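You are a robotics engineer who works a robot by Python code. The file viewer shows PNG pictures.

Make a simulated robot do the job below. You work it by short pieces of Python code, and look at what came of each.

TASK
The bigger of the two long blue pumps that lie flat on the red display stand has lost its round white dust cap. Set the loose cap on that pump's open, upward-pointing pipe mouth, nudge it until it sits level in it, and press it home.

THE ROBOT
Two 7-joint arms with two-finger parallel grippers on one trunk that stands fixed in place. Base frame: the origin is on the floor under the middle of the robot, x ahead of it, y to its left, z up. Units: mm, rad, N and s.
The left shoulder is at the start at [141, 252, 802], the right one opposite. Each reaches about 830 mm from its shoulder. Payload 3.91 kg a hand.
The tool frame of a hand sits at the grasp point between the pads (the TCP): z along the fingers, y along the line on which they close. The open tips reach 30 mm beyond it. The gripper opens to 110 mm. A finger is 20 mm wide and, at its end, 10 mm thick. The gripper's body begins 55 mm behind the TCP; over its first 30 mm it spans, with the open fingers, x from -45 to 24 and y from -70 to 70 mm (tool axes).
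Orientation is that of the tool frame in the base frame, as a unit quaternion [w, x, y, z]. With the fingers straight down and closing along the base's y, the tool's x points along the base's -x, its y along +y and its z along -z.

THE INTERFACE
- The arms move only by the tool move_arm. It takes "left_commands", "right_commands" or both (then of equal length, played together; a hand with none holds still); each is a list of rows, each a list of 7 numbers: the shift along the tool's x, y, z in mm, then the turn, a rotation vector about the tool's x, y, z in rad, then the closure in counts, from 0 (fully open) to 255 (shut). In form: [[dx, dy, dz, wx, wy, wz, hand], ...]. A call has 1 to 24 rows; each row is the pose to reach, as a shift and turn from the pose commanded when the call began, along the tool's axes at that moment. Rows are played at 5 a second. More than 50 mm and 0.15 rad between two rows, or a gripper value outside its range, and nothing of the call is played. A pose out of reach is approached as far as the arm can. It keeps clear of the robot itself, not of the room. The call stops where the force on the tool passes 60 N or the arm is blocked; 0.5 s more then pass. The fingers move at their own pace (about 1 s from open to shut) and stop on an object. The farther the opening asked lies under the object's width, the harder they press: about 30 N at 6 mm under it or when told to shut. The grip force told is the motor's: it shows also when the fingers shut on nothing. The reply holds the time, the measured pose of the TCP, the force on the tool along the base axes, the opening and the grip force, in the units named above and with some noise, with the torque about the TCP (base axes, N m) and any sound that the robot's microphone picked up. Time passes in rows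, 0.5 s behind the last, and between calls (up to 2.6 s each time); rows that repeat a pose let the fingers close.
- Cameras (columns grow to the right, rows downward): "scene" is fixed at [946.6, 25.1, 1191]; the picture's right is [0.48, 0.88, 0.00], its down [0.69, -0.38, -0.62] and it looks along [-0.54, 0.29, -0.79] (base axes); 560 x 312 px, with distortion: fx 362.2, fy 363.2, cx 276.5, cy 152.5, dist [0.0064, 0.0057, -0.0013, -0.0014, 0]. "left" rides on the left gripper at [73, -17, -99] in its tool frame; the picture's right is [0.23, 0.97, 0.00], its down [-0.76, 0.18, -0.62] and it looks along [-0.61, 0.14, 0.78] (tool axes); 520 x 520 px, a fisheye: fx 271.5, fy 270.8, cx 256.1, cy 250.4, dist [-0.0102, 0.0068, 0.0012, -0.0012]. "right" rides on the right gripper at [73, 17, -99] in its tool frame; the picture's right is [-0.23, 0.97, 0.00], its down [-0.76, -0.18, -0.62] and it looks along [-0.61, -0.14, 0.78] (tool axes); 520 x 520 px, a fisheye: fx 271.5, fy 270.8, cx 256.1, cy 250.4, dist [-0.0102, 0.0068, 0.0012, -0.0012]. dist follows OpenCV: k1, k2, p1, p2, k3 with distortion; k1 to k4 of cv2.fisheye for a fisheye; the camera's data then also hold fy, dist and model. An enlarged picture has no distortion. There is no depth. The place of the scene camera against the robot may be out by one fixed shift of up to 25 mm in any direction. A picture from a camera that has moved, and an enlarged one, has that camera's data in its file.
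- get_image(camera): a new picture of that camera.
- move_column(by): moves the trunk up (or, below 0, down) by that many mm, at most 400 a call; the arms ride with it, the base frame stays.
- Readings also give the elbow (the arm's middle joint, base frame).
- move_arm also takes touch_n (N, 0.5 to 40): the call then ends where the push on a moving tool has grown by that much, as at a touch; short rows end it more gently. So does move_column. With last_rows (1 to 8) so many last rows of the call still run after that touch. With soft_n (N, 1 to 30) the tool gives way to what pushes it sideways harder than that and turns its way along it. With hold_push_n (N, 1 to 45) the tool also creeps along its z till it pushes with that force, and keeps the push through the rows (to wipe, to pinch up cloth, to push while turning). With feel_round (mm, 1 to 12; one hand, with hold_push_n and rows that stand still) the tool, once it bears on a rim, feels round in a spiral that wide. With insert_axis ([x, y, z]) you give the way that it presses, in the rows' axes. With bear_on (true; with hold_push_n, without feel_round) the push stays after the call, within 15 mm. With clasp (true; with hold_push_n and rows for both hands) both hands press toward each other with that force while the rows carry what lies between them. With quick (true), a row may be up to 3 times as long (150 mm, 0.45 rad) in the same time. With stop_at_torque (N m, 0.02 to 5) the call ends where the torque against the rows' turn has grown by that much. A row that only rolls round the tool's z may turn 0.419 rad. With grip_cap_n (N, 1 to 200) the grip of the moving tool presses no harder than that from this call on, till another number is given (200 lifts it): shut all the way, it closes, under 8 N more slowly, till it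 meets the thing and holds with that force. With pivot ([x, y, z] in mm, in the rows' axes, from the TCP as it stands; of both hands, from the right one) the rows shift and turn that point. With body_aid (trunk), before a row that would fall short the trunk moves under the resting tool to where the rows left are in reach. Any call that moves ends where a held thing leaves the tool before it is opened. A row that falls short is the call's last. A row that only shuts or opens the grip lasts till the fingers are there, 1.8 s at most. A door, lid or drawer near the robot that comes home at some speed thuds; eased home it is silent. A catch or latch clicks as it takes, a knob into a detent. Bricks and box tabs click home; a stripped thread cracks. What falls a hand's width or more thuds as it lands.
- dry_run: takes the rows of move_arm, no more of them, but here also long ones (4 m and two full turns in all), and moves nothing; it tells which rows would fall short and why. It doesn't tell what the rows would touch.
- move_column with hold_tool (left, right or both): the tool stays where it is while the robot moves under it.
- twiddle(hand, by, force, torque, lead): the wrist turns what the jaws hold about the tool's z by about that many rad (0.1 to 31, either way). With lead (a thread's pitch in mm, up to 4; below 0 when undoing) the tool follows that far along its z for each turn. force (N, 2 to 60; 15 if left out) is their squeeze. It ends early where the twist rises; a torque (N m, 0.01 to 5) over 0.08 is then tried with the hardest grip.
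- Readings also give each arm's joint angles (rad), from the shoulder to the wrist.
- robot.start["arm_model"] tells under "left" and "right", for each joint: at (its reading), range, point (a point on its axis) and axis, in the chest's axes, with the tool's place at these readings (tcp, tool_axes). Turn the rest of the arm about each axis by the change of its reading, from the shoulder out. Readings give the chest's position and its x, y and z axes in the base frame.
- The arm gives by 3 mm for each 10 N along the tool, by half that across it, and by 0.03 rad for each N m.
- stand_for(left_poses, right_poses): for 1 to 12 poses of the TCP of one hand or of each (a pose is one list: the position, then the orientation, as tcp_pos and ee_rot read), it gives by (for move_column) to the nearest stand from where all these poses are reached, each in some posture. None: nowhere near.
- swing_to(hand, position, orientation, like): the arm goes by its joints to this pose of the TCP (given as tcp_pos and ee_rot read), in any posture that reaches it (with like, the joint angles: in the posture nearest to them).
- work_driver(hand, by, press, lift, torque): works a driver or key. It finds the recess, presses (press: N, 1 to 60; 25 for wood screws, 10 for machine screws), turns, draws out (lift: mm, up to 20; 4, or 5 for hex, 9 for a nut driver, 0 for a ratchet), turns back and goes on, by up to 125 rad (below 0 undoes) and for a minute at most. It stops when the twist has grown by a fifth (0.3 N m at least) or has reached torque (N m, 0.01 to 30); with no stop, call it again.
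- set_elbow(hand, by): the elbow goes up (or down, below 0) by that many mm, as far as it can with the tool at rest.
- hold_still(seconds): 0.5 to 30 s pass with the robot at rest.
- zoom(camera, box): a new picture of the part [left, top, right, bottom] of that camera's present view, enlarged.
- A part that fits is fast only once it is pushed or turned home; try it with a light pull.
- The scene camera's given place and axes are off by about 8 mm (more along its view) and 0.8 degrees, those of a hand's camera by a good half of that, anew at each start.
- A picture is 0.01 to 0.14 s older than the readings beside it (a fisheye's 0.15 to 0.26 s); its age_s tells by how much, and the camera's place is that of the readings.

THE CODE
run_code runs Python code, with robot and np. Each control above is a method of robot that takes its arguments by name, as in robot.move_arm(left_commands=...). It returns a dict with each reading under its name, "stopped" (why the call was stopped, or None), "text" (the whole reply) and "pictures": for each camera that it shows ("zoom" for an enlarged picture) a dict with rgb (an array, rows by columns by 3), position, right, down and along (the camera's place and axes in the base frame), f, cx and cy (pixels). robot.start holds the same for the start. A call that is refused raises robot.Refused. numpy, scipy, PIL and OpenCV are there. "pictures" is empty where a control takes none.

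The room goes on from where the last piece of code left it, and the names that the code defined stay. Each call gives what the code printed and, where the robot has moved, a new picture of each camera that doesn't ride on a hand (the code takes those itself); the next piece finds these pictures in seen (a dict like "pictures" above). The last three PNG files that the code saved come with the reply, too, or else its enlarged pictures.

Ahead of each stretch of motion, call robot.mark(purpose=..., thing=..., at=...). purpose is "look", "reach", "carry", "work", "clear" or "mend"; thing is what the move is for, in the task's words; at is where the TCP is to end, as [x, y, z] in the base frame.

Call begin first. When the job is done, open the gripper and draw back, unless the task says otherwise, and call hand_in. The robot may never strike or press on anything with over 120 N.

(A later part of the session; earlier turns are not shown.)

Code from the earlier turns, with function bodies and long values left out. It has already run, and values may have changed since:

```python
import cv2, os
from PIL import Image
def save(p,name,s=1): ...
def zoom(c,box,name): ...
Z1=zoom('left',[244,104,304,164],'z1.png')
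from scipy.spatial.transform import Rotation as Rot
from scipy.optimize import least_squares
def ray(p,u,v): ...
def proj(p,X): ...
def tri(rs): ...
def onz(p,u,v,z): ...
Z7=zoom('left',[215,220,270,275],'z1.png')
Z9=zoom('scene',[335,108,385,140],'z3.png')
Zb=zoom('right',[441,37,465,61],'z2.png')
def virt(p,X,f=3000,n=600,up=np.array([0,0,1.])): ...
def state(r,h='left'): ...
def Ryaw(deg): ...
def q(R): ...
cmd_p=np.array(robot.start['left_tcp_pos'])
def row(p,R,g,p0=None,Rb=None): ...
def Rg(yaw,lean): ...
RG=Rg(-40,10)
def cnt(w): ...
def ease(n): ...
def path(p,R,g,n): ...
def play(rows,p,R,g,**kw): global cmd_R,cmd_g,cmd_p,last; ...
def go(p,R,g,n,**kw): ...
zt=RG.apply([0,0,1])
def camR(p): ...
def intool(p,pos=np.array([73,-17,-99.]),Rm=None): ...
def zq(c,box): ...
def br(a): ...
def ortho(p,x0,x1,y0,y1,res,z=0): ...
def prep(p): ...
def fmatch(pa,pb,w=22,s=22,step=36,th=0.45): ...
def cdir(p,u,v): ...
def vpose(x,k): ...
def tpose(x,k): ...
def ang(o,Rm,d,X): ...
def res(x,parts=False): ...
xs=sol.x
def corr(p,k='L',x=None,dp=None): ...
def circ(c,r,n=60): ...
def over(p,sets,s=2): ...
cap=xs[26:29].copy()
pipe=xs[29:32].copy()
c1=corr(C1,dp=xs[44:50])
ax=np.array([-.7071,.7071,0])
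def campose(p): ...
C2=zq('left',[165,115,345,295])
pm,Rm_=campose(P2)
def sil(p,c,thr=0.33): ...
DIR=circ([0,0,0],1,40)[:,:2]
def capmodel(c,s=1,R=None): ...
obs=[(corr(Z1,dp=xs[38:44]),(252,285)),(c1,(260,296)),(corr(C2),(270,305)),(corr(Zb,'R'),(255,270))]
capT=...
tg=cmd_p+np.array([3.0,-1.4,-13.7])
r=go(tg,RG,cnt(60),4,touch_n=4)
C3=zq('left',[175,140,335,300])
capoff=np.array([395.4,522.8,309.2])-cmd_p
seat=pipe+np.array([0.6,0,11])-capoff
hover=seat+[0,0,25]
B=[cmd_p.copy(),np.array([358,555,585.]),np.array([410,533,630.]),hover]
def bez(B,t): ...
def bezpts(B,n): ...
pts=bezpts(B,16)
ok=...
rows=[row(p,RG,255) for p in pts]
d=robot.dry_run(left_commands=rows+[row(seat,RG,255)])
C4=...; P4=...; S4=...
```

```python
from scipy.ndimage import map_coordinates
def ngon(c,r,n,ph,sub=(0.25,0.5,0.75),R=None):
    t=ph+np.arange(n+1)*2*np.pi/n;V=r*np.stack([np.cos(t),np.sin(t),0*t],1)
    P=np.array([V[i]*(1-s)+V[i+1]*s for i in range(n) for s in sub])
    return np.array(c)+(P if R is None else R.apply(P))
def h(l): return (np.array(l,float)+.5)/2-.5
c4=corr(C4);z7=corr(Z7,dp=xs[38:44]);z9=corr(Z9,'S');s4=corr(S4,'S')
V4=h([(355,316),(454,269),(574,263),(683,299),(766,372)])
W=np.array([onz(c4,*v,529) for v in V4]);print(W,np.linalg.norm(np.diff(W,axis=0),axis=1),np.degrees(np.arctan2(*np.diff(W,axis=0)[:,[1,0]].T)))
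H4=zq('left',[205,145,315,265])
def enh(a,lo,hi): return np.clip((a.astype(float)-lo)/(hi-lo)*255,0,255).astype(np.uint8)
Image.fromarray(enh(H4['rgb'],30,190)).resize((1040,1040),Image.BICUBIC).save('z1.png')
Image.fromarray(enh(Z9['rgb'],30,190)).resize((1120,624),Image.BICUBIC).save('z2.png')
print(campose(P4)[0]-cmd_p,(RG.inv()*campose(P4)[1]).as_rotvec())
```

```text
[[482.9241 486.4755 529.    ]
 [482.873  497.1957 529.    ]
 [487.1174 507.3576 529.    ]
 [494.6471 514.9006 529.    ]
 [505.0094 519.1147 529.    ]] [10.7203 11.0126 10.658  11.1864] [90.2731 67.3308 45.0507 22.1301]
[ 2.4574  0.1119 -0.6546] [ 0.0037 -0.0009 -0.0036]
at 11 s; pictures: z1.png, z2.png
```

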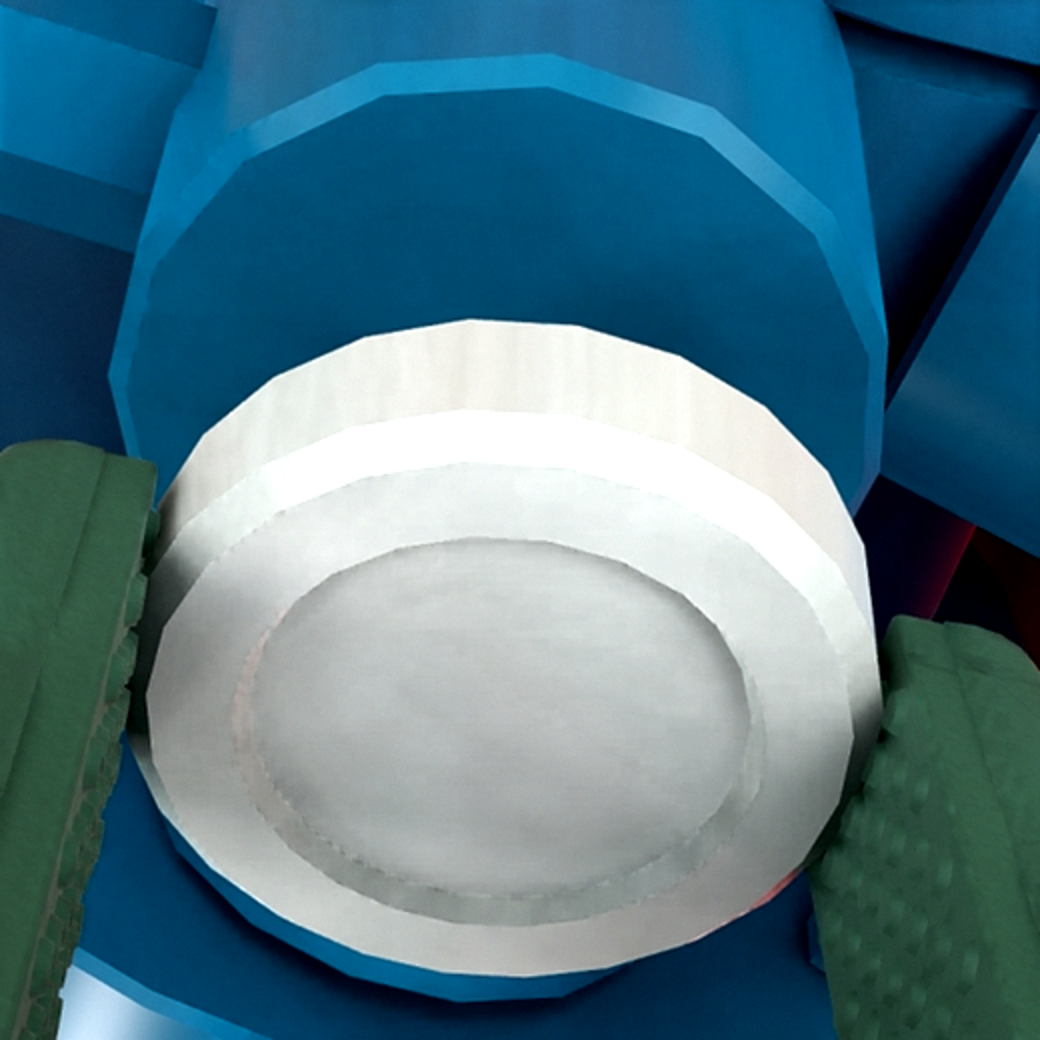

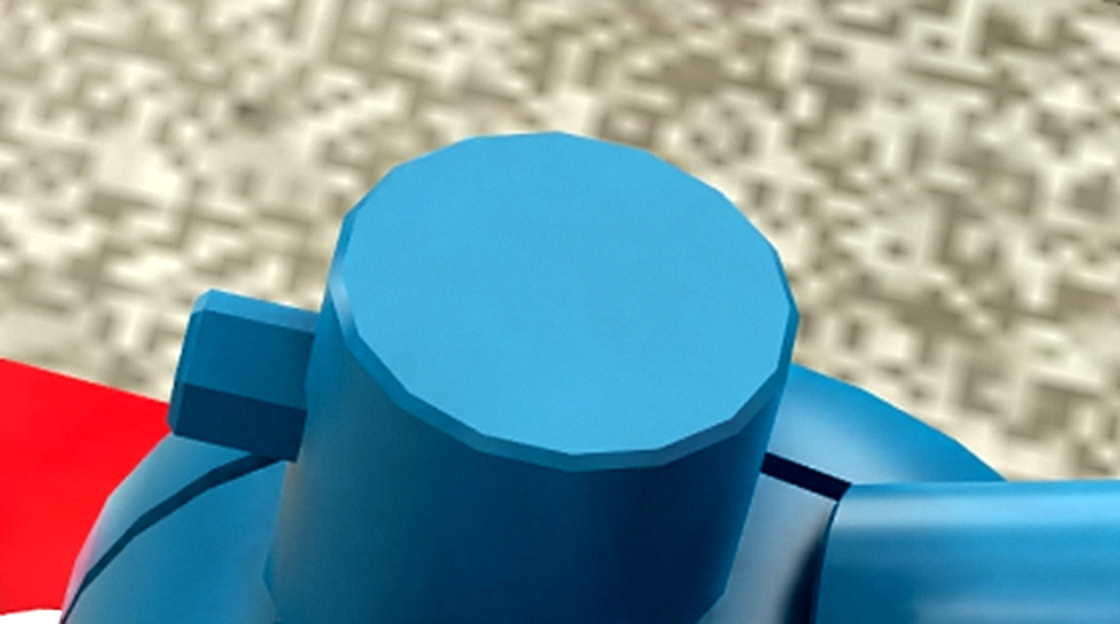

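```python
h4=corr(H4)
VH=h([(126,393),(158,265),(246,161),(383,97),(550,87),(703,136),(817,235),(869,358)]);AH=np.radians(236.25-22.5*np.arange(8))
VS=h([(569,456),(654,449),(727,420),(776,373),(790,313),(773,250),(723,195),(647,153),(560,132),(473,138),(400,166),(355,213),(340,271),(359,334),(409,393),(484,435)])
W=np.array([onz(z9,*v,528) for v in VS]);a=np.degrees(np.arctan2(*(W-W.mean(0))[:,[1,0]].T));AS=np.radians(np.round((a-11.25)/22.5)*22.5+11.25);print(W.mean(0),a-np.degrees(AS))
def ring(c,r,A): return np.array(c)+r*np.stack([np.cos(A),np.sin(A),0*A],1)
fs=least_squares(lambda x:(proj(z9,ring([x[0],x[1],528],x[2],AS+x[3]))-VS).ravel(),[507,493,28,0]);print('scene pipe',fs.x,fs.fun.std())
fh=least_squares(lambda x:(proj(h4,ring(x[:3],fs.x[2],AH+x[3]))-VH).ravel(),[507,493,528,0]);print('hand pipe',fh.x,fh.fun.std())
def edges(p,c,R,r,dz,n,ph,sel,w=4):
    P=ngon([0,0,dz],r,n,ph);Pn=ngon([0,0,dz],r+.5,n,ph);Pt=ngon([0,0,dz],r,n,ph,sub=(.27,.52,.77))
    tocam=(p['position']-c)[:2];tocam/=np.linalg.norm(tocam)
    cs=(P[:,:2]@tocam)/r;idx=np.where(sel(cs))[0]
    uv=proj(p,c+R.apply(P));t=proj(p,c+R.apply(Pt))-uv;t/=np.linalg.norm(t,axis=1)[:,None];nn=np.stack([t[:,1],-t[:,0]],1)
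    im=p['rgb'].astype(float);s=np.arange(-w,w+.01,.1);out=[]
    for i in idx:
        g=0
        prof=np.array([np.mean([map_coordinates(im[...,ch],((uv[i]+k*t[i])[None]+s[:,None]*nn[i])[:,::-1].T,order=1) for k in(-2,-1,0,1,2)],0) for ch in range(3)])
        from scipy.ndimage import gaussian_filter1d
        g=np.linalg.norm(gaussian_filter1d(prof,6,order=1,axis=1),axis=0);k=g.argmax()
        if g[k]>0.5: out.append((i,uv[i]+s[k]*nn[i],nn[i]))
    return out
RINGS=lambda g:[(g[0],0,lambda c:c<-0.55),(g[1],-g[2],lambda c:c>0.5),(g[1],-g[3],lambda c:c>0.5),(g[4],0,lambda c:abs(c)>0.3),(g[0],0,lambda c:c>0.5)]
def fitcap(p,x0,g0,free,N=20,ws=(8,5,3,2)):
    # x: centre(3), tilt(2), phase, geometry(5)
    x=np.r_[x0,g0].astype(float)
    for w in ws:
        R=Rot.from_rotvec([x[3],x[4],0])
        E=[edges(p,x[:3],R,r,dz,N,x[5],sel,w) for r,dz,sel in RINGS(x[6:])]
        def f(y):
            z=x.copy();z[free]=y;R=Rot.from_rotvec([z[3],z[4],0]);o=[]
            for (r,dz,_),e in zip(RINGS(z[6:]),E):
                uv=proj(p,ngon([0,0,dz],r,N,z[5])@R.as_matrix().T+z[:3]);o+=[(uv[i]-u)@n for i,u,n in e]
            return np.array(o)
        s=least_squares(f,x[free],loss='soft_l1',f_scale=0.4);x[free]=s.x
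    return x,np.median(abs(s.fun)),len(s.fun)
def capsets(x,N=20):
    R=Rot.from_rotvec([x[3],x[4],0]);return [R.apply(ngon([0,0,dz],r,N,x[5],sub=(0,.33,.67)))+x[:3] for r,dz,_ in RINGS(x[6:])[:4]]
cH=onz(h4,*h((500,722)),562.5);cS=onz(s4,*h((606,296)),562.5);print(cH,cS,tri([ray(h4,*h((500,722))),ray(s4,*h((606,296)))]))
Wc=np.array([onz(h4,*v,551.5) for v in h([(203,435),(272,380),(365,338),(471,320),(578,326),(681,356),(765,406),(828,473)])]);print(np.degrees(np.arctan2(*(Wc-cH)[:,[1,0]].T)),np.linalg.norm((Wc-cH)[:,:2],axis=1))
ph=np.arctan2(*(Wc[3]-cH)[[1,0]])
g0=[22.4,24.5,2,11,16.9]
xh,e,n=fitcap(h4,[*cH,0,0,ph],g0,[0,1,3,4,5,6,7,8,9,10]);print(xh,e,n)
xS,e,n=fitcap(s4,[*cS,0,0,ph],g0,[0,1,3,4,5,6,7,8,9,10],ws=(3,2,2));print(xS,e,n)
Image.fromarray(over(h4,capsets(xh)+[ring(fh.x[:3],fs.x[2],AS)])).save('z1.png');Image.fromarray(over(s4,capsets(xS)+[ring([*fs.x[:2],528],fs.x[2],AS)])).save('z2.png')
```

```text
[507.5396 491.335  528.    ] [-0.6364 -0.8935 -0.6195 -0.7897 -1.1394 -1.354  -1.8691 -1.0852 -0.5477
  0.2084  0.5502 -0.0919 -0.8847 -0.9108 -0.2402 -0.061 ]
scene pipe [507.5117 491.3231  27.9395  -0.0112] 0.9813875358877814
hand pipe [511.2689 491.3816 527.1158   0.0029] 0.7664243769119244
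[508.5331 494.4881 562.5   ] [509.0078 491.5953 562.5   ] (array([508.7148, 493.283 , 561.4142]), [np.float64(0.983301599004981), np.float64(0.9833015990048686)])
[-152.0158 -167.5891  175.5839  158.823   142.4361  125.7709  109.7527
   93.43  ] [23.2499 22.6962 22.3934 22.2136 22.2488 22.4702 22.7655 23.159 ]
[509.1701 494.0756 562.5      0.011    0.0249   2.7926  21.7429  23.9273
  10.0461  10.1908  16.1323] 0.24192379001213016 87
[509.4304 491.3941 562.5     -0.0018  -0.0085   2.7484  22.7601  24.5675
   2.1935  11.1972  17.2107] 0.13189893470970326 123
at 11 s; pictures: z1.png, z2.png
```

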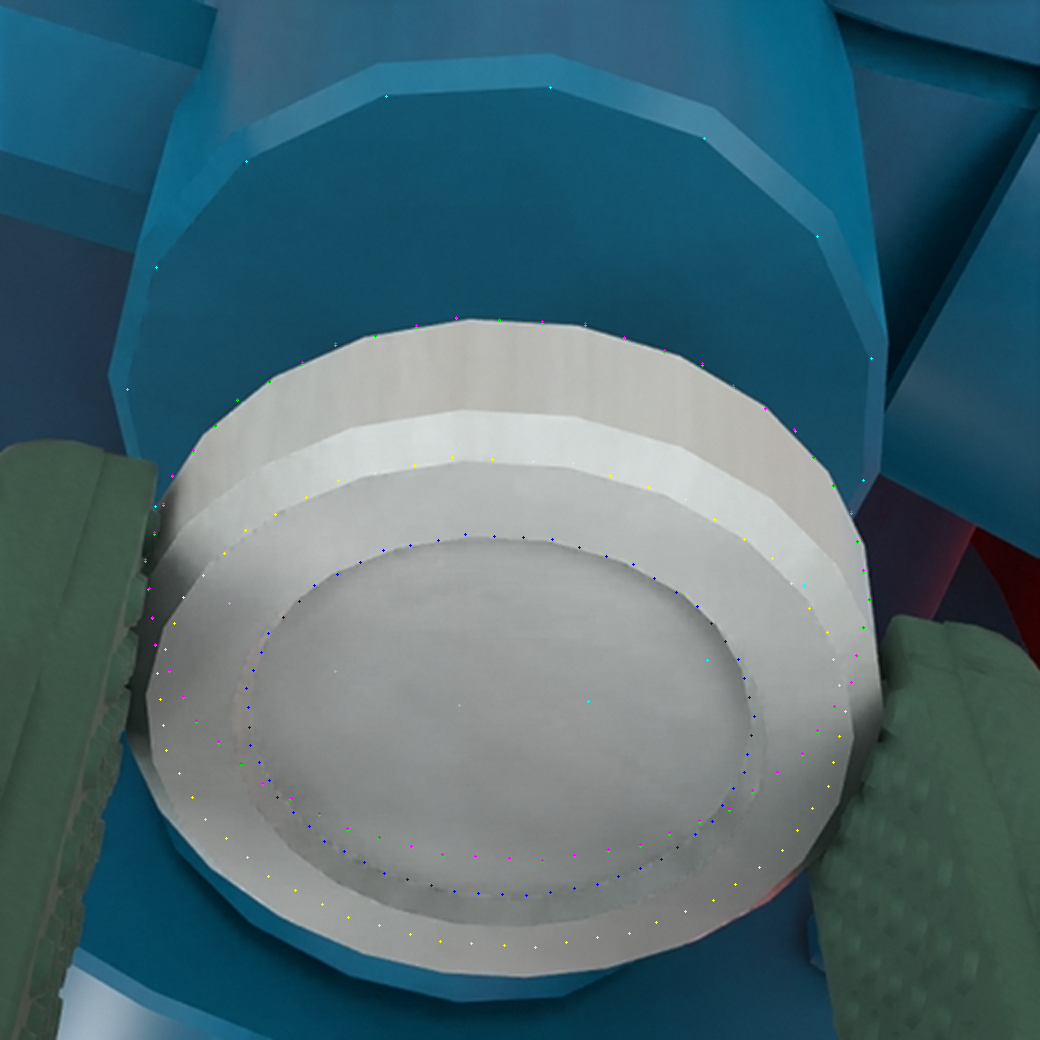

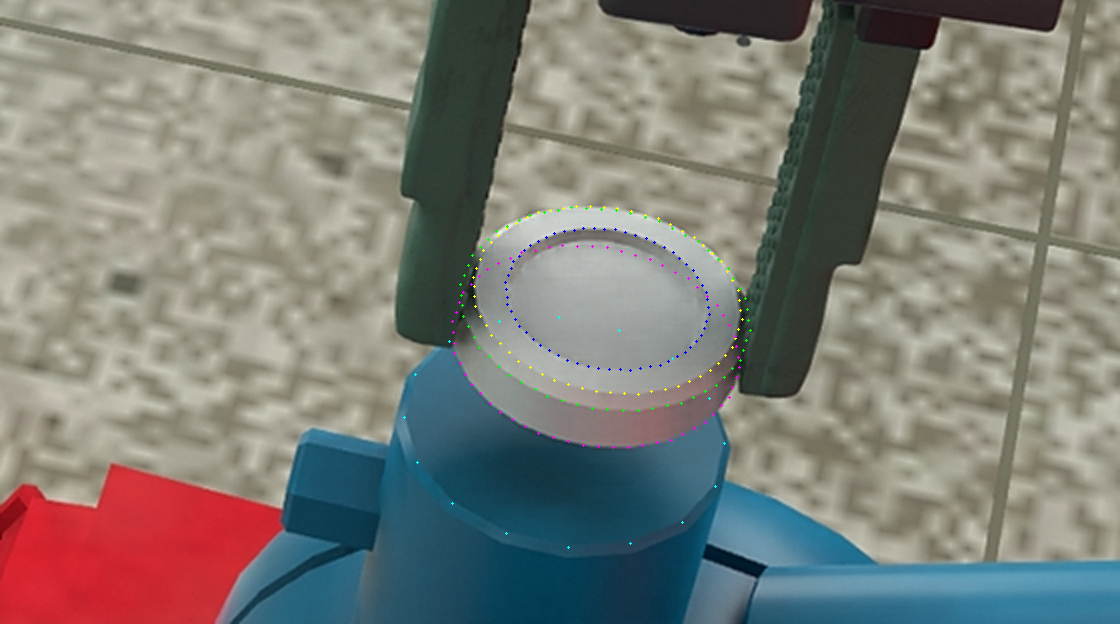

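```python
VB=h([(203,435),(272,380),(365,338),(471,320),(578,326),(681,356),(765,406),(828,473)])
f0=least_squares(lambda x:(proj(h4,ring(x[:3],24.6,x[3]-np.radians(15)*np.arange(8)))-VB).ravel(),[510,493,551,3.6]);print(f0.x,f0.fun.std())
g0=[22.7,24.6,2.1,11.1,17.2]
xS,e,n=fitcap(s4,[*xS[:5],f0.x[3]],g0,[0,1,3,4,6,7,8,9,10],N=24,ws=(2,2,2));print(xS,e,n)
xh,e,n=fitcap(h4,[*(f0.x[:3]+[0,0,11.1]),0,0,f0.x[3]],g0,[0,1,2,3,4,5],N=24,ws=(5,4,3));print(xh,e,n)
xh,e,n=fitcap(h4,xh[:6],g0,[0,1,2,3,4,5,7,8,9,10],N=24,ws=(3,2,2));print(xh,e,n)
Image.fromarray(over(h4,capsets(xh,24)+[ring(fh.x[:3],fs.x[2],AS)])).save('z1.png')
def rr(p,X): d=X-p['position'];return p['position'],d/np.linalg.norm(d)
Xc,ec=tri([rr(h4,xh[:3]),rr(s4,xS[:3])]);Xp,ep=tri([rr(h4,fh.x[:3]),rr(s4,np.array([*fs.x[:2],528]))])
print('cap',Xc,ec,'pipe',Xp,ep,'\nstereo',Xp-Xc,'hand only',fh.x[:3]-xh[:3])
```

```text
[510.5727 493.3668 551.6298   3.5477] 0.46299209710269684
[509.4323 491.3805 562.5     -0.0021  -0.0092   3.5477  22.6626  24.4133
   2.2517  11.2476  17.1567] 0.09956498763883923 145
[510.5499 493.3022 562.6066  -0.0006   0.001    3.5451  22.7     24.6
   2.1     11.1     17.2   ] 0.18538838434506086 137
[510.9949 493.0526 562.0651  -0.0031  -0.0025   3.5447  22.7     24.7235
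   2.0398  11.1549  17.2641] 0.09414711159412119 136
cap [509.9115 492.4305 562.3994] [np.float64(1.0966598279229967), np.float64(1.0966598279229227)] pipe [509.0636 491.3553 529.3323] [np.float64(1.1499277849246838), np.float64(1.1499277849247314)] 
stereo [ -0.8479  -1.0752 -33.0671] hand only [  0.274   -1.671  -34.9493]
at 11 s; pictures: z1.png
```

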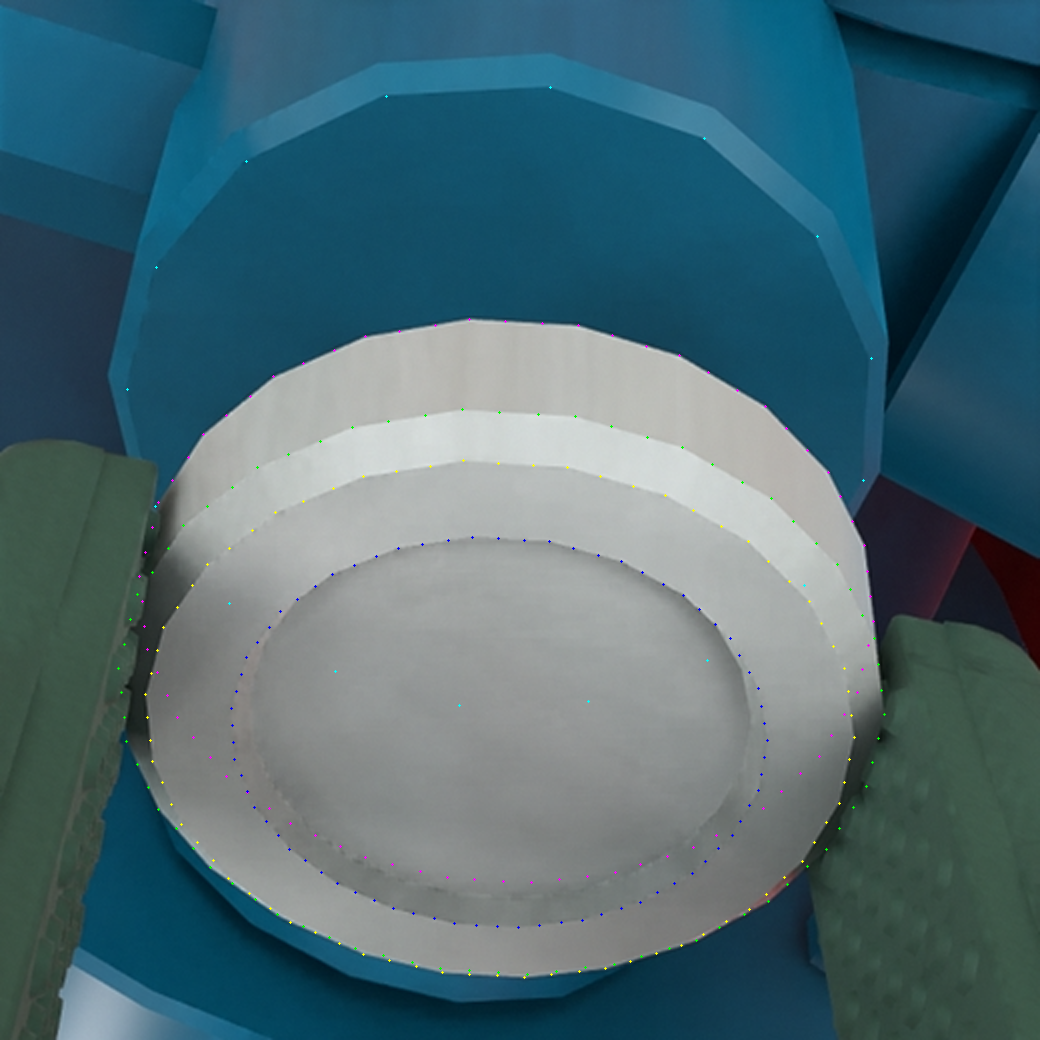

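```python
gC=xh[6:].copy()*0.995
rP=fs.x[2]*np.linalg.norm(Xp-h4['position'])/np.linalg.norm(fh.x[:3]-h4['position']);print(rP)
capcam=camR(h4).T@(xh[:3]-h4['position'])*0.995
pipeS=np.array([*fs.x[:2],528])
def fitpipe(p,c0,ws=(6,3,2)):
    x=np.r_[c0,0.].astype(float);I=Rot.identity();ph0=np.radians(11.25)
    rings=[(rP,0,lambda c:c>0.3)]
    for w in ws:
        E=[edges(p,x[:3],I,r,dz,16,ph0+x[3],sel,w) for r,dz,sel in rings]
        def f(y):
            o=[]
            for (r,dz,_),e in zip(rings,E):
                uv=proj(p,ngon([0,0,dz],r,16,ph0+y[3])+y[:3]);o+=[(uv[i]-u)@n for i,u,n in e]
            return np.array(o)
        s=least_squares(f,x,loss='soft_l1',f_scale=0.4);x=s.x
    return x,np.median(abs(s.fun)),len(s.fun)
print(fitpipe(h4,onz(h4,*proj(h4,fh.x[:3])[0],529.3)))
robot.mark(purpose='carry',thing='the white dust cap',at=[float(a) for a in cmd_p+[-0.7,-1.2,-22]])
go(cmd_p+[-0.6,-1.2,-19],RG,255,5)
H5=zq('left',[205,155,315,275]);h5=corr(H5);S5=zq('scene',[332,103,388,139]);s5=corr(S5,'S')
c0=h5['position']+camR(h5)@capcam
x5,e,n=fitcap(h5,[*c0,0,0,xh[5]],gC,[0,1,2,3,4,5],N=24,ws=(5,3,2));print(x5[:6],e,n)
p5,e,n=fitpipe(h5,np.array([509.8,492.2,529.3]));print(p5,e,n)
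y5,e,n=fitcap(s5,[*(xS[:3]+[-0.6,-1.2,-19]),0,0,xh[5]],xS[6:],[0,1,3,4],N=24,ws=(4,3,2));print(y5[:6],e,n)
Image.fromarray(over(h5,capsets(x5,24)+[ring(p5[:3],rP,AS)])).save('z1.png');Image.fromarray(over(s5,capsets(y5,24)+[ring(pipeS,fs.x[2],AS)])).save('z2.png')
Xc,ec=tri([rr(h5,x5[:3]),rr(s5,y5[:3])]);Xp,ep=tri([rr(h5,p5[:3]),rr(s5,pipeS)])
print('cap',Xc,ec,'pipe',Xp,ep,'\nstereo',Xp-Xc,'hand only',p5[:3]-x5[:3])
```

```text
27.461008829245344
(array([509.7291, 492.0864, 529.3067,   0.0014]), np.float64(0.009262351101686222), 19)
t: 12.1
left_tcp_pos: [505.1, 496.0, 564.1]
left_ee_rot: [0.081, 0.338, 0.937, -0.031]
left_force: [-0.6, 0.2, -0.1]
left_torque: [0.0, -0.01, -0.01]
left_opening: 47.0
left_gripper_force: 17.6
left_joint angles: [-0.311, 1.613, 0.955, 1.85, 1.613, -1.246, -0.393]
left_elbow: [181.3, 583.4, 804.3]
left joints allow a turn about the tool's z of: [2.618, -3.316]
trunk travel left (down, up): [-73.0, 441.0]
chest position: [126.8, -0.0, 816.3]
chest axes: [[0.6919, 0.0, -0.7219], [0.0, 1.0, 0.0], [0.7219, 0.0, 0.6919]]
[507.7777 490.5681 544.5243  -0.0026  -0.0019   3.5427] 0.08170835160771686 142
numpy/_core/fromnumeric.py:3860: RuntimeWarning: Mean of empty slice.
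  return _methods._mean(a, axis=axis, dtype=dtype,
numpy/_core/_methods.py:144: RuntimeWarning: invalid value encountered in scalar divide
  ret = ret.dtype.type(ret / rcount)
[367.1997 556.9709 593.9289  -3.1411] nan 0
[508.8311 490.8997 543.5     -0.0061   0.0925   3.5447] 0.5179049193069518 83
cap [508.7655 490.436  543.6784] [np.float64(0.3774844777456914), np.float64(0.37748447774576555)] pipe [514.4431 483.1403 645.1508] [np.float64(74.91500238074825), np.float64(74.91500238074845)] 
stereo [  5.6776  -7.2957 101.4724] hand only [-140.5779   66.4028   49.4046]
at 12 s; pictures: scene, z1.png, z2.png
```

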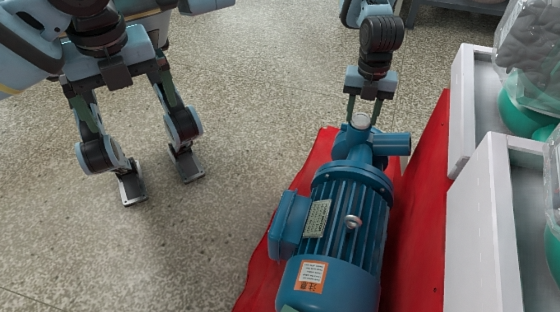

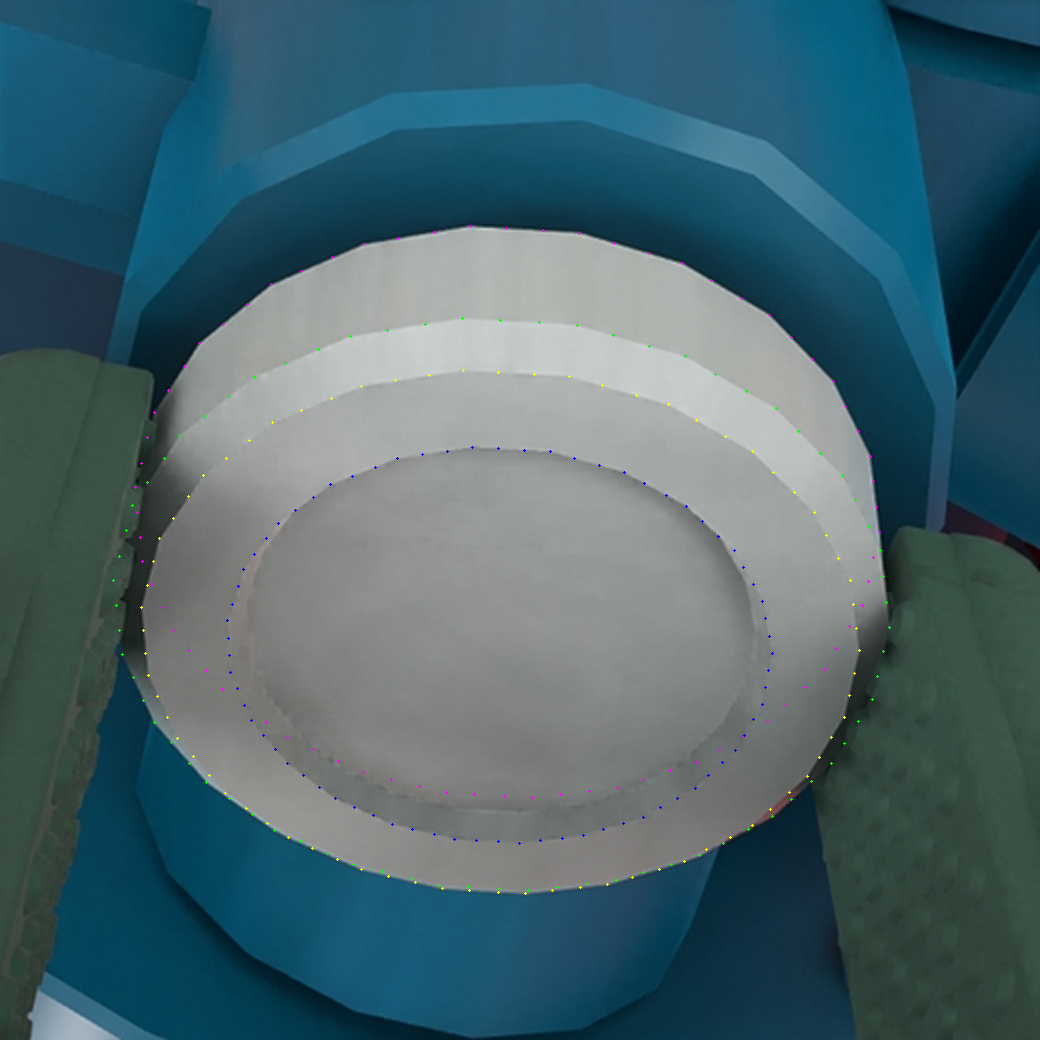

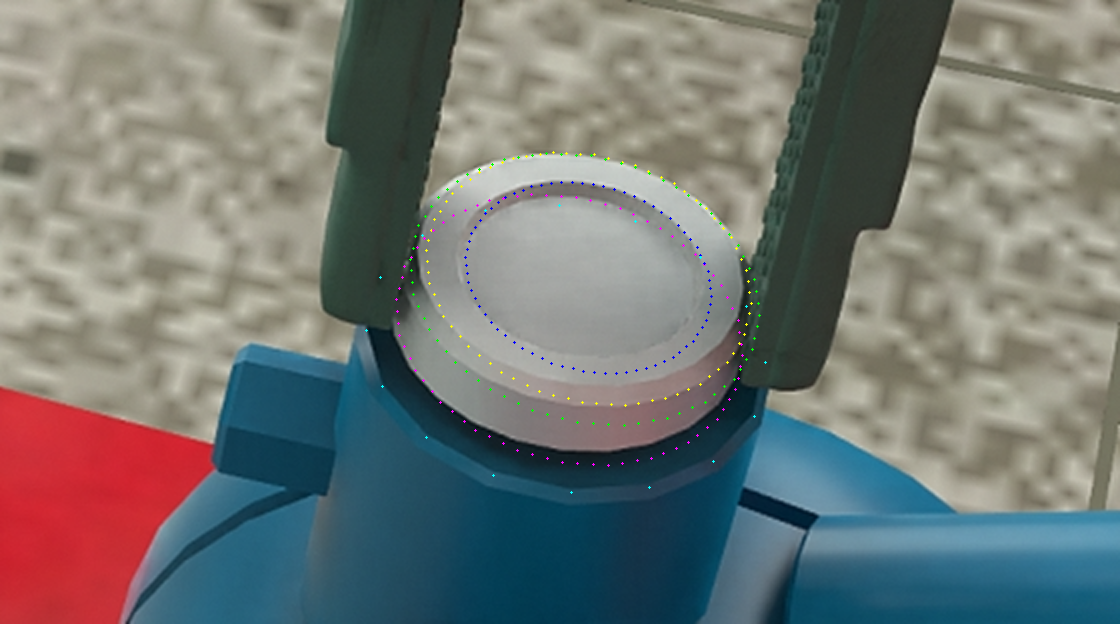

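```python
V5=h([(140,316),(241,200),(397,129),(584,120),(756,176),(879,283),(933,405)]);A5=np.radians(213.75-22.5*np.arange(7))
f5=least_squares(lambda x:(proj(h5,ring(x[:3],rP,A5+x[3]))-V5).ravel(),[507,493,528,0]);print(f5.x,f5.fun.std())
p5,e,n=fitpipe(h5,f5.x[:3],ws=(3,2,2));print(p5,e,n)
y5,e,n=fitcap(s5,[*onz(s5,*h((580,268)),543.5),0,0,xh[5]],xS[6:],[0,1,3,4],N=24,ws=(3,2,2));print(y5[:6],e,n)
Image.fromarray(over(s5,capsets(y5,24)+[ring(pipeS,fs.x[2],AS)])).save('z2.png')
Xc,ec=tri([rr(h5,x5[:3]),rr(s5,y5[:3])]);Xp,ep=tri([rr(h5,p5[:3]),rr(s5,pipeS)])
print('cap',Xc,ec,'pipe',Xp,ep,'\nstereo',Xp-Xc,'hand only',p5[:3]-x5[:3])
# refine the pipe in the scene view by edges
x=np.r_[pipeS[:2],27.7,0]
for w in (3,2,2):
    E=edges(z9,np.r_[x[:2],528],Rot.identity(),x[2],0,16,np.radians(11.25)+x[3],lambda c:abs(c)>0.4,w)
    s=least_squares(lambda y:np.array([(proj(z9,ngon([y[0],y[1],528],y[2],16,np.radians(11.25)+y[3]))[i]-u)@n for i,u,n in E]),x,loss='soft_l1',f_scale=.3);x=s.x
print(x,np.median(abs(s.fun)));pipeS=np.r_[x[:2],528]
Xp,ep=tri([rr(h5,p5[:3]),rr(s5,pipeS)]);print('stereo',Xp-Xc,ep)
```

```text
[506.3359 492.427  530.0161   0.0014] 1.0701595872809169
[506.3188 492.3786 529.8371   0.0018] 0.0505819331762265 19
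[506.8727 490.8391 543.5     -0.0022  -0.009    3.5447] 0.10804608285004448 149
cap [507.6678 490.3605 544.4489] [np.float64(0.23965483431072454), np.float64(0.23965483431096682)] pipe [507.5662 491.5033 527.9526] [np.float64(0.16760179008716974), np.float64(0.16760179008710985)] 
stereo [ -0.1016   1.1428 -16.4964] hand only [ -1.4588   1.8105 -14.6872]
[507.1358 491.5456  27.942    0.0022] 0.12346058568008036
stereo [ -0.2961   1.2185 -16.2555] [np.float64(0.1957964366075252), np.float64(0.19579643660767387)]
at 12 s; pictures: z2.png
```

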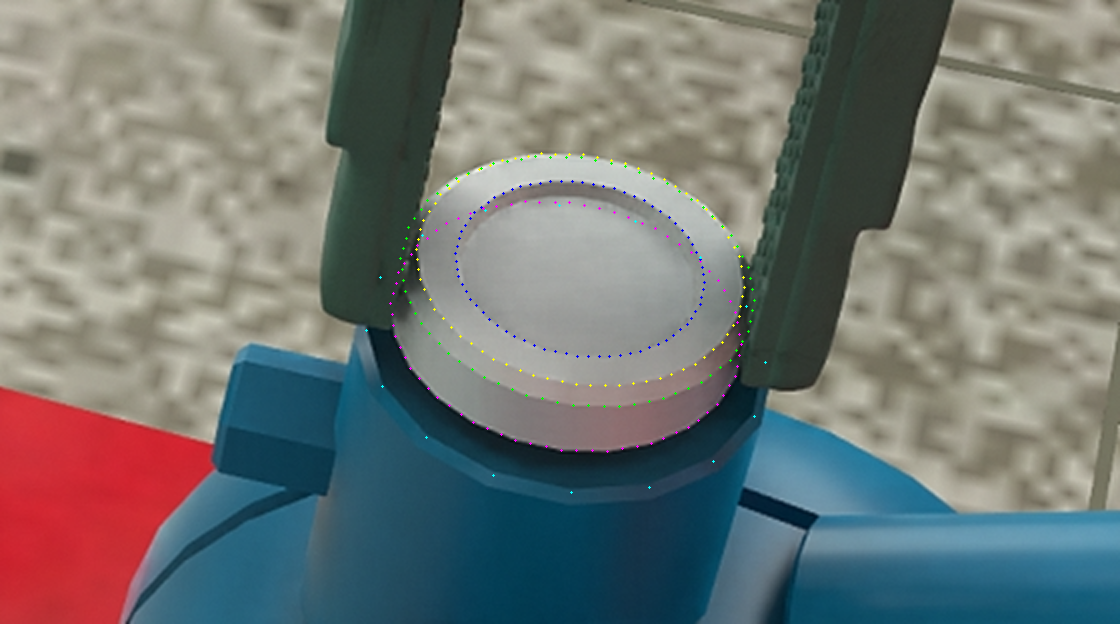

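```python
rP=27.94
base=cmd_p.copy()
pts=[base+[-0.15,1.1,-2],base+[-0.15,1.1,-3.5]]+[base+[-0.15,1.1,-z] for z in (4.5,5.5,6.5,7.5,8.5,9.5,10.5)]
robot.mark(purpose='carry',thing='the white dust cap',at=[float(a) for a in base+[-0.15,1.1,-5.5]])
r=play([row(p,RG,255) for p in pts],pts[-1],RG,255,touch_n=3)
def best(fn,cands):
    out=[]
    for c in cands:
        try:
            x,e,n=fn(c)
            if n>10 and np.isfinite(e): out.append((e,x,n))
        except Exception as ex: pass
    out.sort(key=lambda t:t[0]);return out
H6=zq('left',[205,155,315,275]);h6=corr(H6);S6=zq('scene',[332,103,388,139]);s6=corr(S6,'S')
save(H6,'z1.png',2);save(S6,'z2.png',2)
```

```text
t: 13.9
left_tcp_pos: [503.9, 496.1, 561.1]
left_ee_rot: [0.081, 0.338, 0.937, -0.031]
left_force: [0.0, -0.5, 1.1]
left_torque: [-0.03, 0.0, 0.02]
left_opening: 47.0
left_gripper_force: 17.6
left_joint angles: [-0.314, 1.613, 0.948, 1.848, 1.611, -1.237, -0.394]
left_elbow: [181.3, 583.4, 804.3]
left joints allow a turn about the tool's z of: [2.618, -3.316]
trunk travel left (down, up): [-74.0, 441.0]
chest position: [126.8, -0.0, 816.3]
chest axes: [[0.692, 0.0, -0.7219], [0.0, 1.0, 0.0], [0.7219, 0.0, 0.692]]
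stopped in row 6 (left hand): the force on the tool changed by as much as was asked; the commanded pose now lies on the row's line, as far along as the tool got
STOPPED stopped in row 6 (left hand): the force on the tool changed by as much as was asked; the commanded pose now lies on the row's line, as far along as the tool got
at 14 s; pictures: scene, z1.png, z2.png
```

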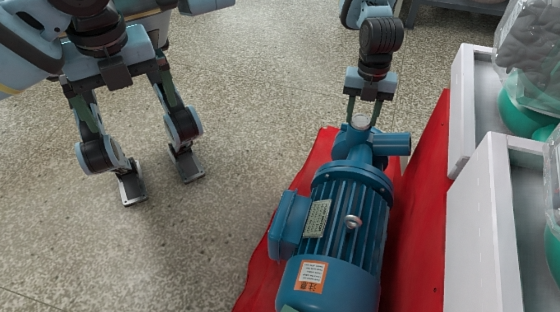

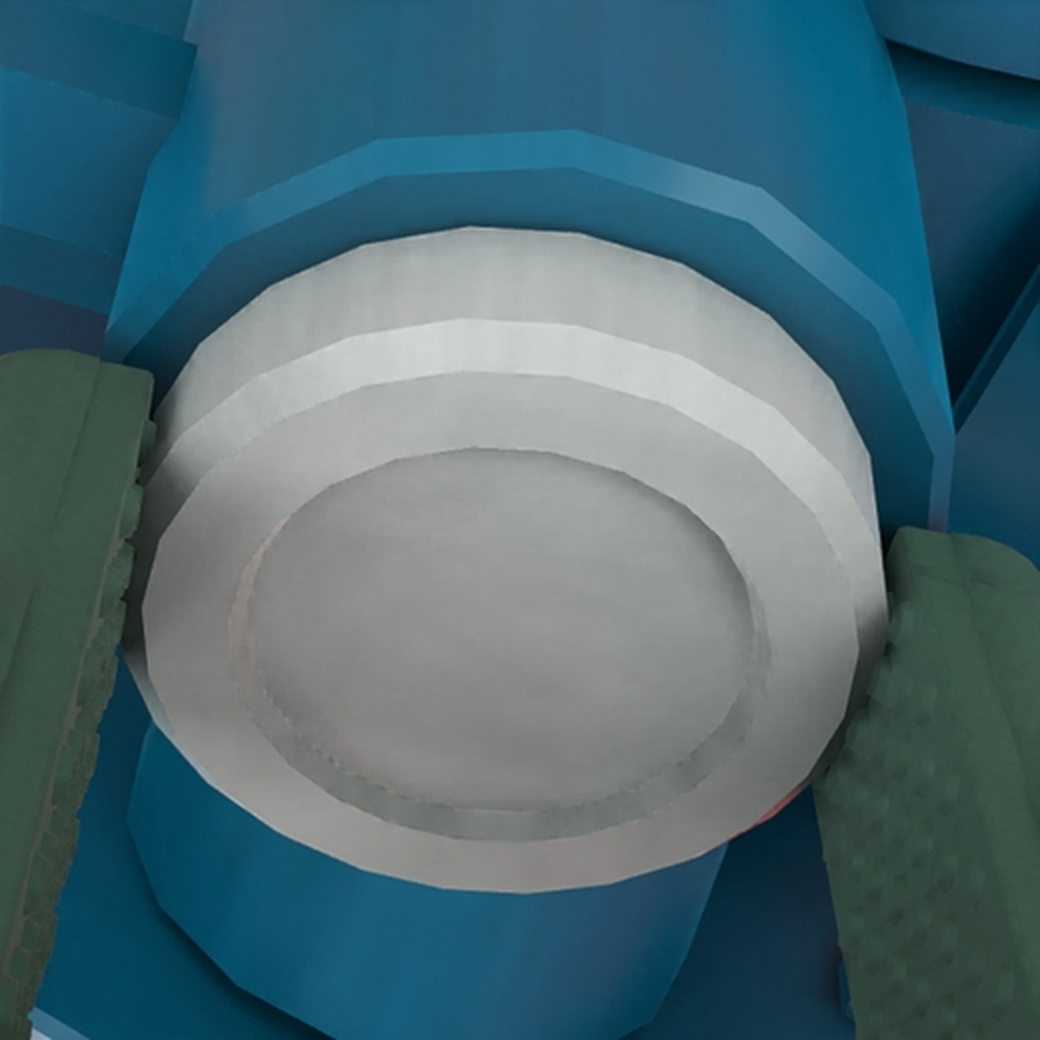

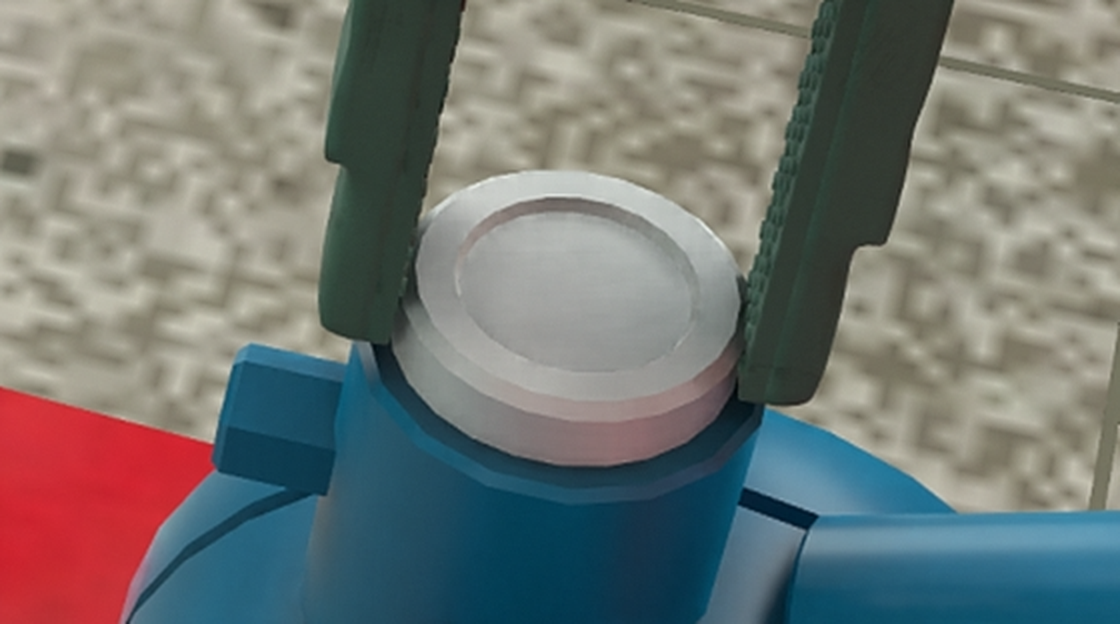

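```python
cmd_R=RG; cmd_p=base+[-0.15,1.1,-4.8]
V6=h([(226,247),(385,176),(575,167),(750,223),(875,331),(932,456)]);A6=np.radians(191.25-22.5*np.arange(6))
f6=least_squares(lambda x:(proj(h6,ring(x[:3],rP,A6+x[3]))-V6).ravel(),[507,493,528,0])
p6,e,n=fitpipe(h6,f6.x[:3],ws=(3,2,2));print(p6,e,n)
x6,e,n=fitcap(h6,[*(h6['position']+camR(h6)@capcam),0,0,xh[5]],gC,[0,1,2,3,4,5],N=24,ws=(5,3,2));print(x6[:6],e,n)
y6,e,n=fitcap(s6,[*onz(s6,*h((578,284)),539),0,0,xh[5]],xS[6:],[0,1,3,4],N=24,ws=(3,2,2));print(y6[:6],e,n)
Xc,ec=tri([rr(h6,x6[:3]),rr(s6,y6[:3])]);Xp,ep=tri([rr(h6,p6[:3]),rr(s6,pipeS)])
print('cap',Xc,ec,'pipe',Xp,ep,'\nstereo',Xp-Xc,'hand only',p6[:3]-x6[:3]); print(campose(H6)[0],cmd_p)
print('cap top above tip centre',x6[:3]-(campose(H6)[0]+30*zt))
```

```text
[507.1055 492.9928 528.5918   0.0032] 0.08399283978587342 18
[506.9522 492.5937 540.953   -0.0051  -0.0022   3.5461] 0.08730322942127136 144
[506.0193 492.0023 539.      -0.0014  -0.007    3.5447] 0.1025205336544638 147
cap [507.1612 491.7447 540.1499] [np.float64(0.6506107114837674), np.float64(0.6506107114838735)] pipe [507.2941 492.2208 527.7829] [np.float64(0.5949797194563052), np.float64(0.5949797194562585)] 
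stereo [  0.1329   0.4761 -12.367 ] hand only [  0.1533   0.3991 -12.3613]
[502.9181 495.9927 562.722 ] [503.3143 496.4583 561.2394]
cap top above tip centre [ 0.0435 -0.0504  7.7753]
at 14 s; pictures: none, as the robot has not moved
```

```python
robot.mark(purpose='work',thing='the white dust cap',at=[float(a) for a in cmd_p+[0.15,0.45,-1.2]])
down=[float(a) for a in RG.inv().apply([0,0,-1])]
t=cmd_p+[0.15,0.45,0]
r=play([row(t,RG,255)]*10,t,RG,255,hold_push_n=25,insert_axis=down,grip_cap_n=30)
def measure(show=True,cz=539,held=True,c0=None):
    H=zq('left',[205,155,315,275]);hh=corr(H);S=zq('scene',[332,103,388,139]);ss=corr(S,'S')
    save(H,'z1.png',2);save(S,'z2.png',2)
    return H,hh,S,ss
H7,h7,S7,s7=measure()
```

```text
t: 16.0
left_tcp_pos: [504.4, 497.2, 559.8]
left_ee_rot: [0.081, 0.339, 0.937, -0.03]
left_force: [-4.7, 1.5, 24.8]
left_mean force: [-5.52, 1.97, 22.96]
left_torque: [0.06, 0.3, 0.03]
left_opening: 46.6
left_gripper_force: 29.2
left_joint angles: [-0.318, 1.618, 0.941, 1.841, 1.611, -1.229, -0.396]
left_elbow: [183.0, 582.1, 803.7]
left joints allow a turn about the tool's z of: [2.618, -3.316]
trunk travel left (down, up): [-74.0, 441.0]
chest position: [126.1, -1.4, 815.0]
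chest axes: [[0.6932, 0.0009, -0.7207], [0.0, 1.0, 0.0013], [0.7207, -0.0009, 0.6932]]
at 16 s; pictures: scene, z1.png, z2.png
```

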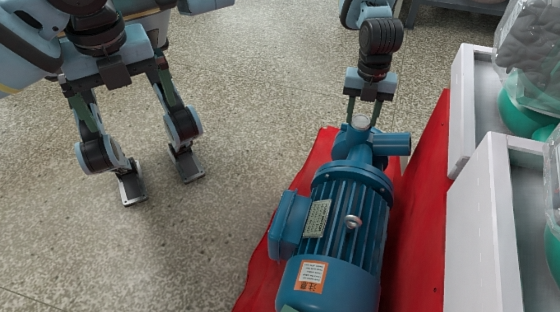

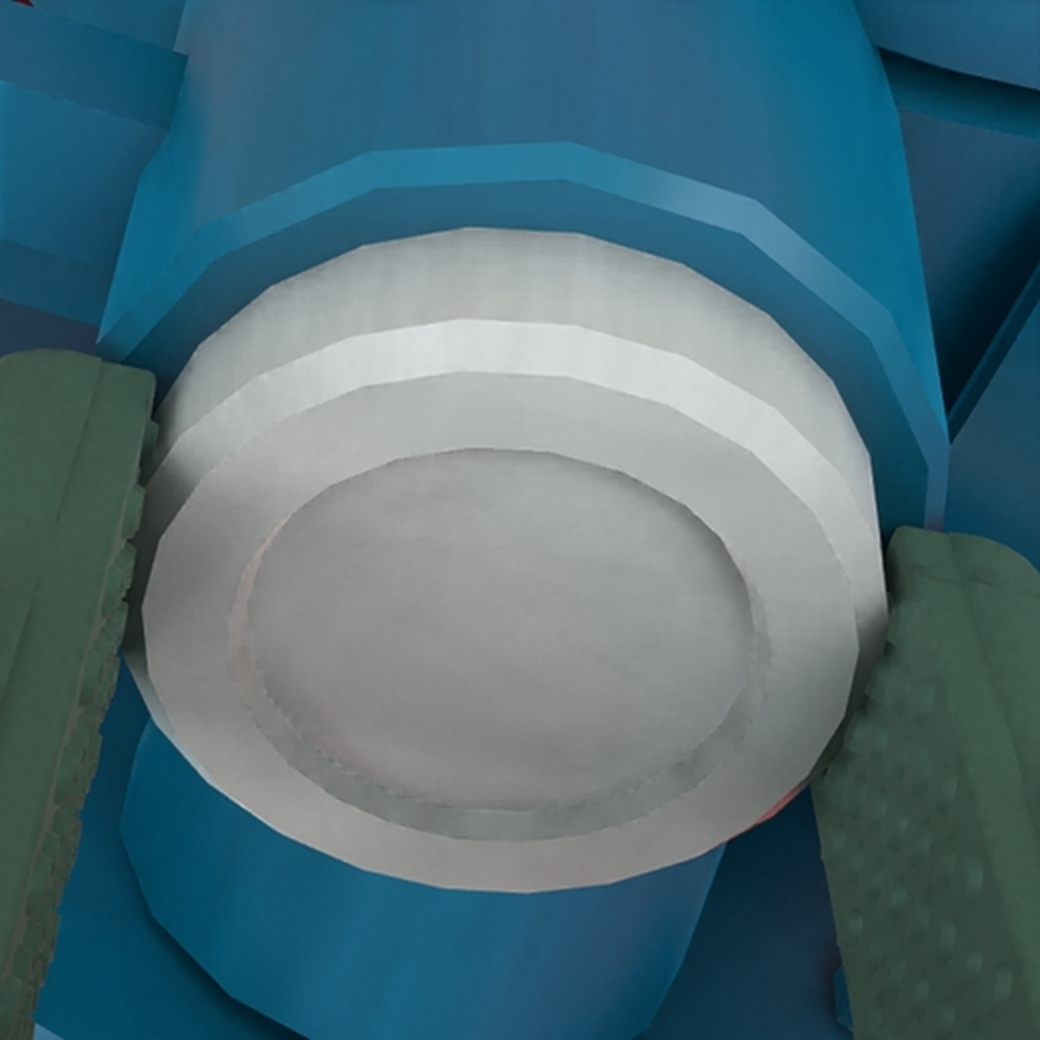

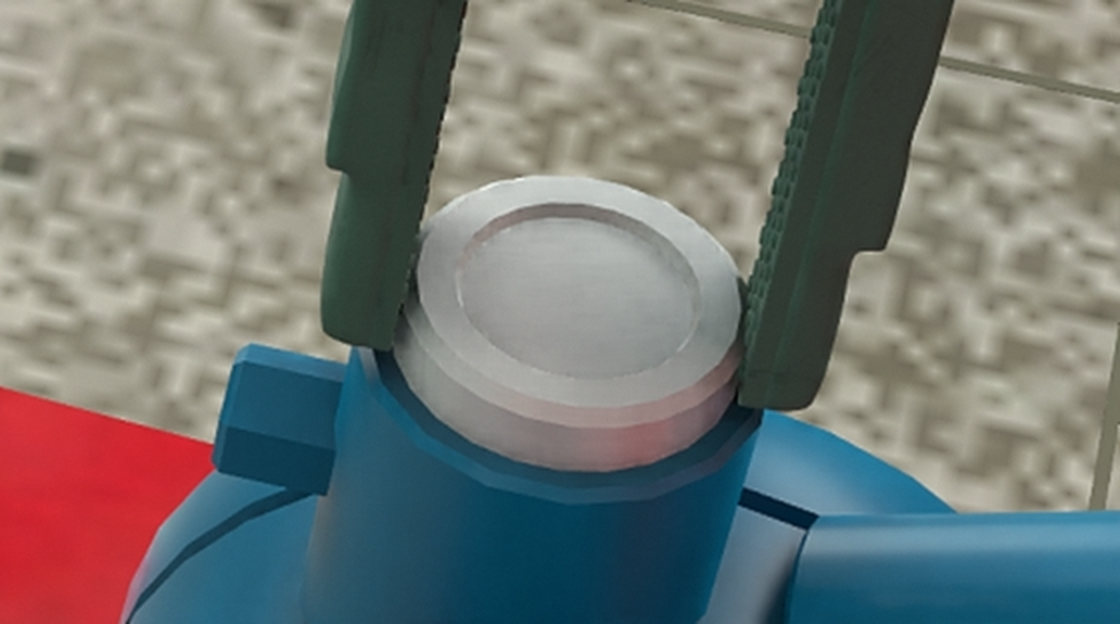

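```python
print(last['text'])
def analyse(hh,ss,V,uvS,c0=None):
    f=least_squares(lambda x:(proj(hh,ring(x[:3],rP,A6+x[3]))-h(V)).ravel(),[507,493,528,0])
    pp,e,n=fitpipe(hh,f.x[:3],ws=(3,2,2));print(pp,e,n)
    c0=hh['position']+camR(hh)@capcam if c0 is None else c0
    xx,e,n=fitcap(hh,[*c0,0,0,xh[5]],gC,[0,1,2,3,4,5],N=24,ws=(5,3,2));print(xx[:6],e,n)
    yy,e,n=fitcap(ss,[*onz(ss,*h(uvS),539),0,0,xh[5]],xS[6:],[0,1,3,4],N=24,ws=(3,2,2));print(yy[:6],e,n)
    Xc,ec=tri([rr(hh,xx[:3]),rr(ss,yy[:3])]);Xp,ep=tri([rr(hh,pp[:3]),rr(ss,pipeS)])
    print('stereo',Xp-Xc,'hand only',pp[:3]-xx[:3])
analyse(h7,s7,[(212,261),(375,189),(565,179),(742,235),(868,343),(928,468)],(580,290))
print(campose(H7)[0])
```

```text
t: 16.0
left_tcp_pos: [504.4, 497.2, 559.8]
left_ee_rot: [0.081, 0.339, 0.937, -0.03]
left_force: [-4.7, 1.5, 24.8]
left_mean force: [-5.52, 1.97, 22.96]
left_torque: [0.06, 0.3, 0.03]
left_opening: 46.6
left_gripper_force: 29.2
left_joint angles: [-0.318, 1.618, 0.941, 1.841, 1.611, -1.229, -0.396]
left_elbow: [183.0, 582.1, 803.7]
right_tcp_pos: [496.5, 17.3, 800.2]
right_ee_rot: [0.001, 0.0, 1.0, 0.001]
right_force: [-0.3, -0.1, -0.6]
right_mean force: [-0.13, 0.11, -0.08]
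right_torque: [-0.01, 0.01, 0.03]
right_opening: 109.8
right_gripper_force: 0.0
right_joint angles: [2.498, 0.099, -1.134, 1.616, -1.417, 2.011, -1.566]
right_elbow: [469.1, -258.7, 853.8]
left joints allow a turn about the tool's z of: [2.618, -3.316]
trunk travel left (down, up): [-74.0, 441.0]
chest position: [126.1, -1.4, 815.0]
chest axes: [[0.6932, 0.0009, -0.7207], [0.0, 1.0, 0.0013], [0.7207, -0.0009, 0.6932]]
[507.2821 492.8615 529.3362   0.0021] 0.020959821851223415 18
[507.3456 492.7733 540.36    -0.      -0.004    3.5467] 0.09306353886657413 143
[506.9991 491.5002 539.       0.0012  -0.0073   3.5447] 0.19833331376007893 149
stereo [  0.005   0.109 -11.157] hand only [ -0.0635   0.0882 -11.0238]
[503.213  496.0875 562.1981]
at 16 s; pictures: none, as the robot has not moved
```

```python
robot.mark(purpose='work',thing='the white dust cap (light pull to check the fit)',at=[504.,497.,561.5])
r=robot.hold_still(seconds=0.5);print(r['left_mean force'],r['left_force'],r['left_tcp_pos'])
F0=r['left_mean force'][2]
if F0<8:
    cmd_p=np.array([503.5,496.9,560.])
    up=max(F0,0)*0.3+1.0
    pts=[cmd_p+[0,0,up*s] for s in (.25,.5,.75,1,1,1,1,1)]
    r=play([row(p,RG,255) for p in pts],pts[-1],RG,255)
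    H8,h8,S8,s8=measure()
```

```text
[-5.91, 1.83, 25.16] [-5.1, 1.1, 24.6] [504.4, 497.2, 559.8]
at 17 s; pictures: scene
```

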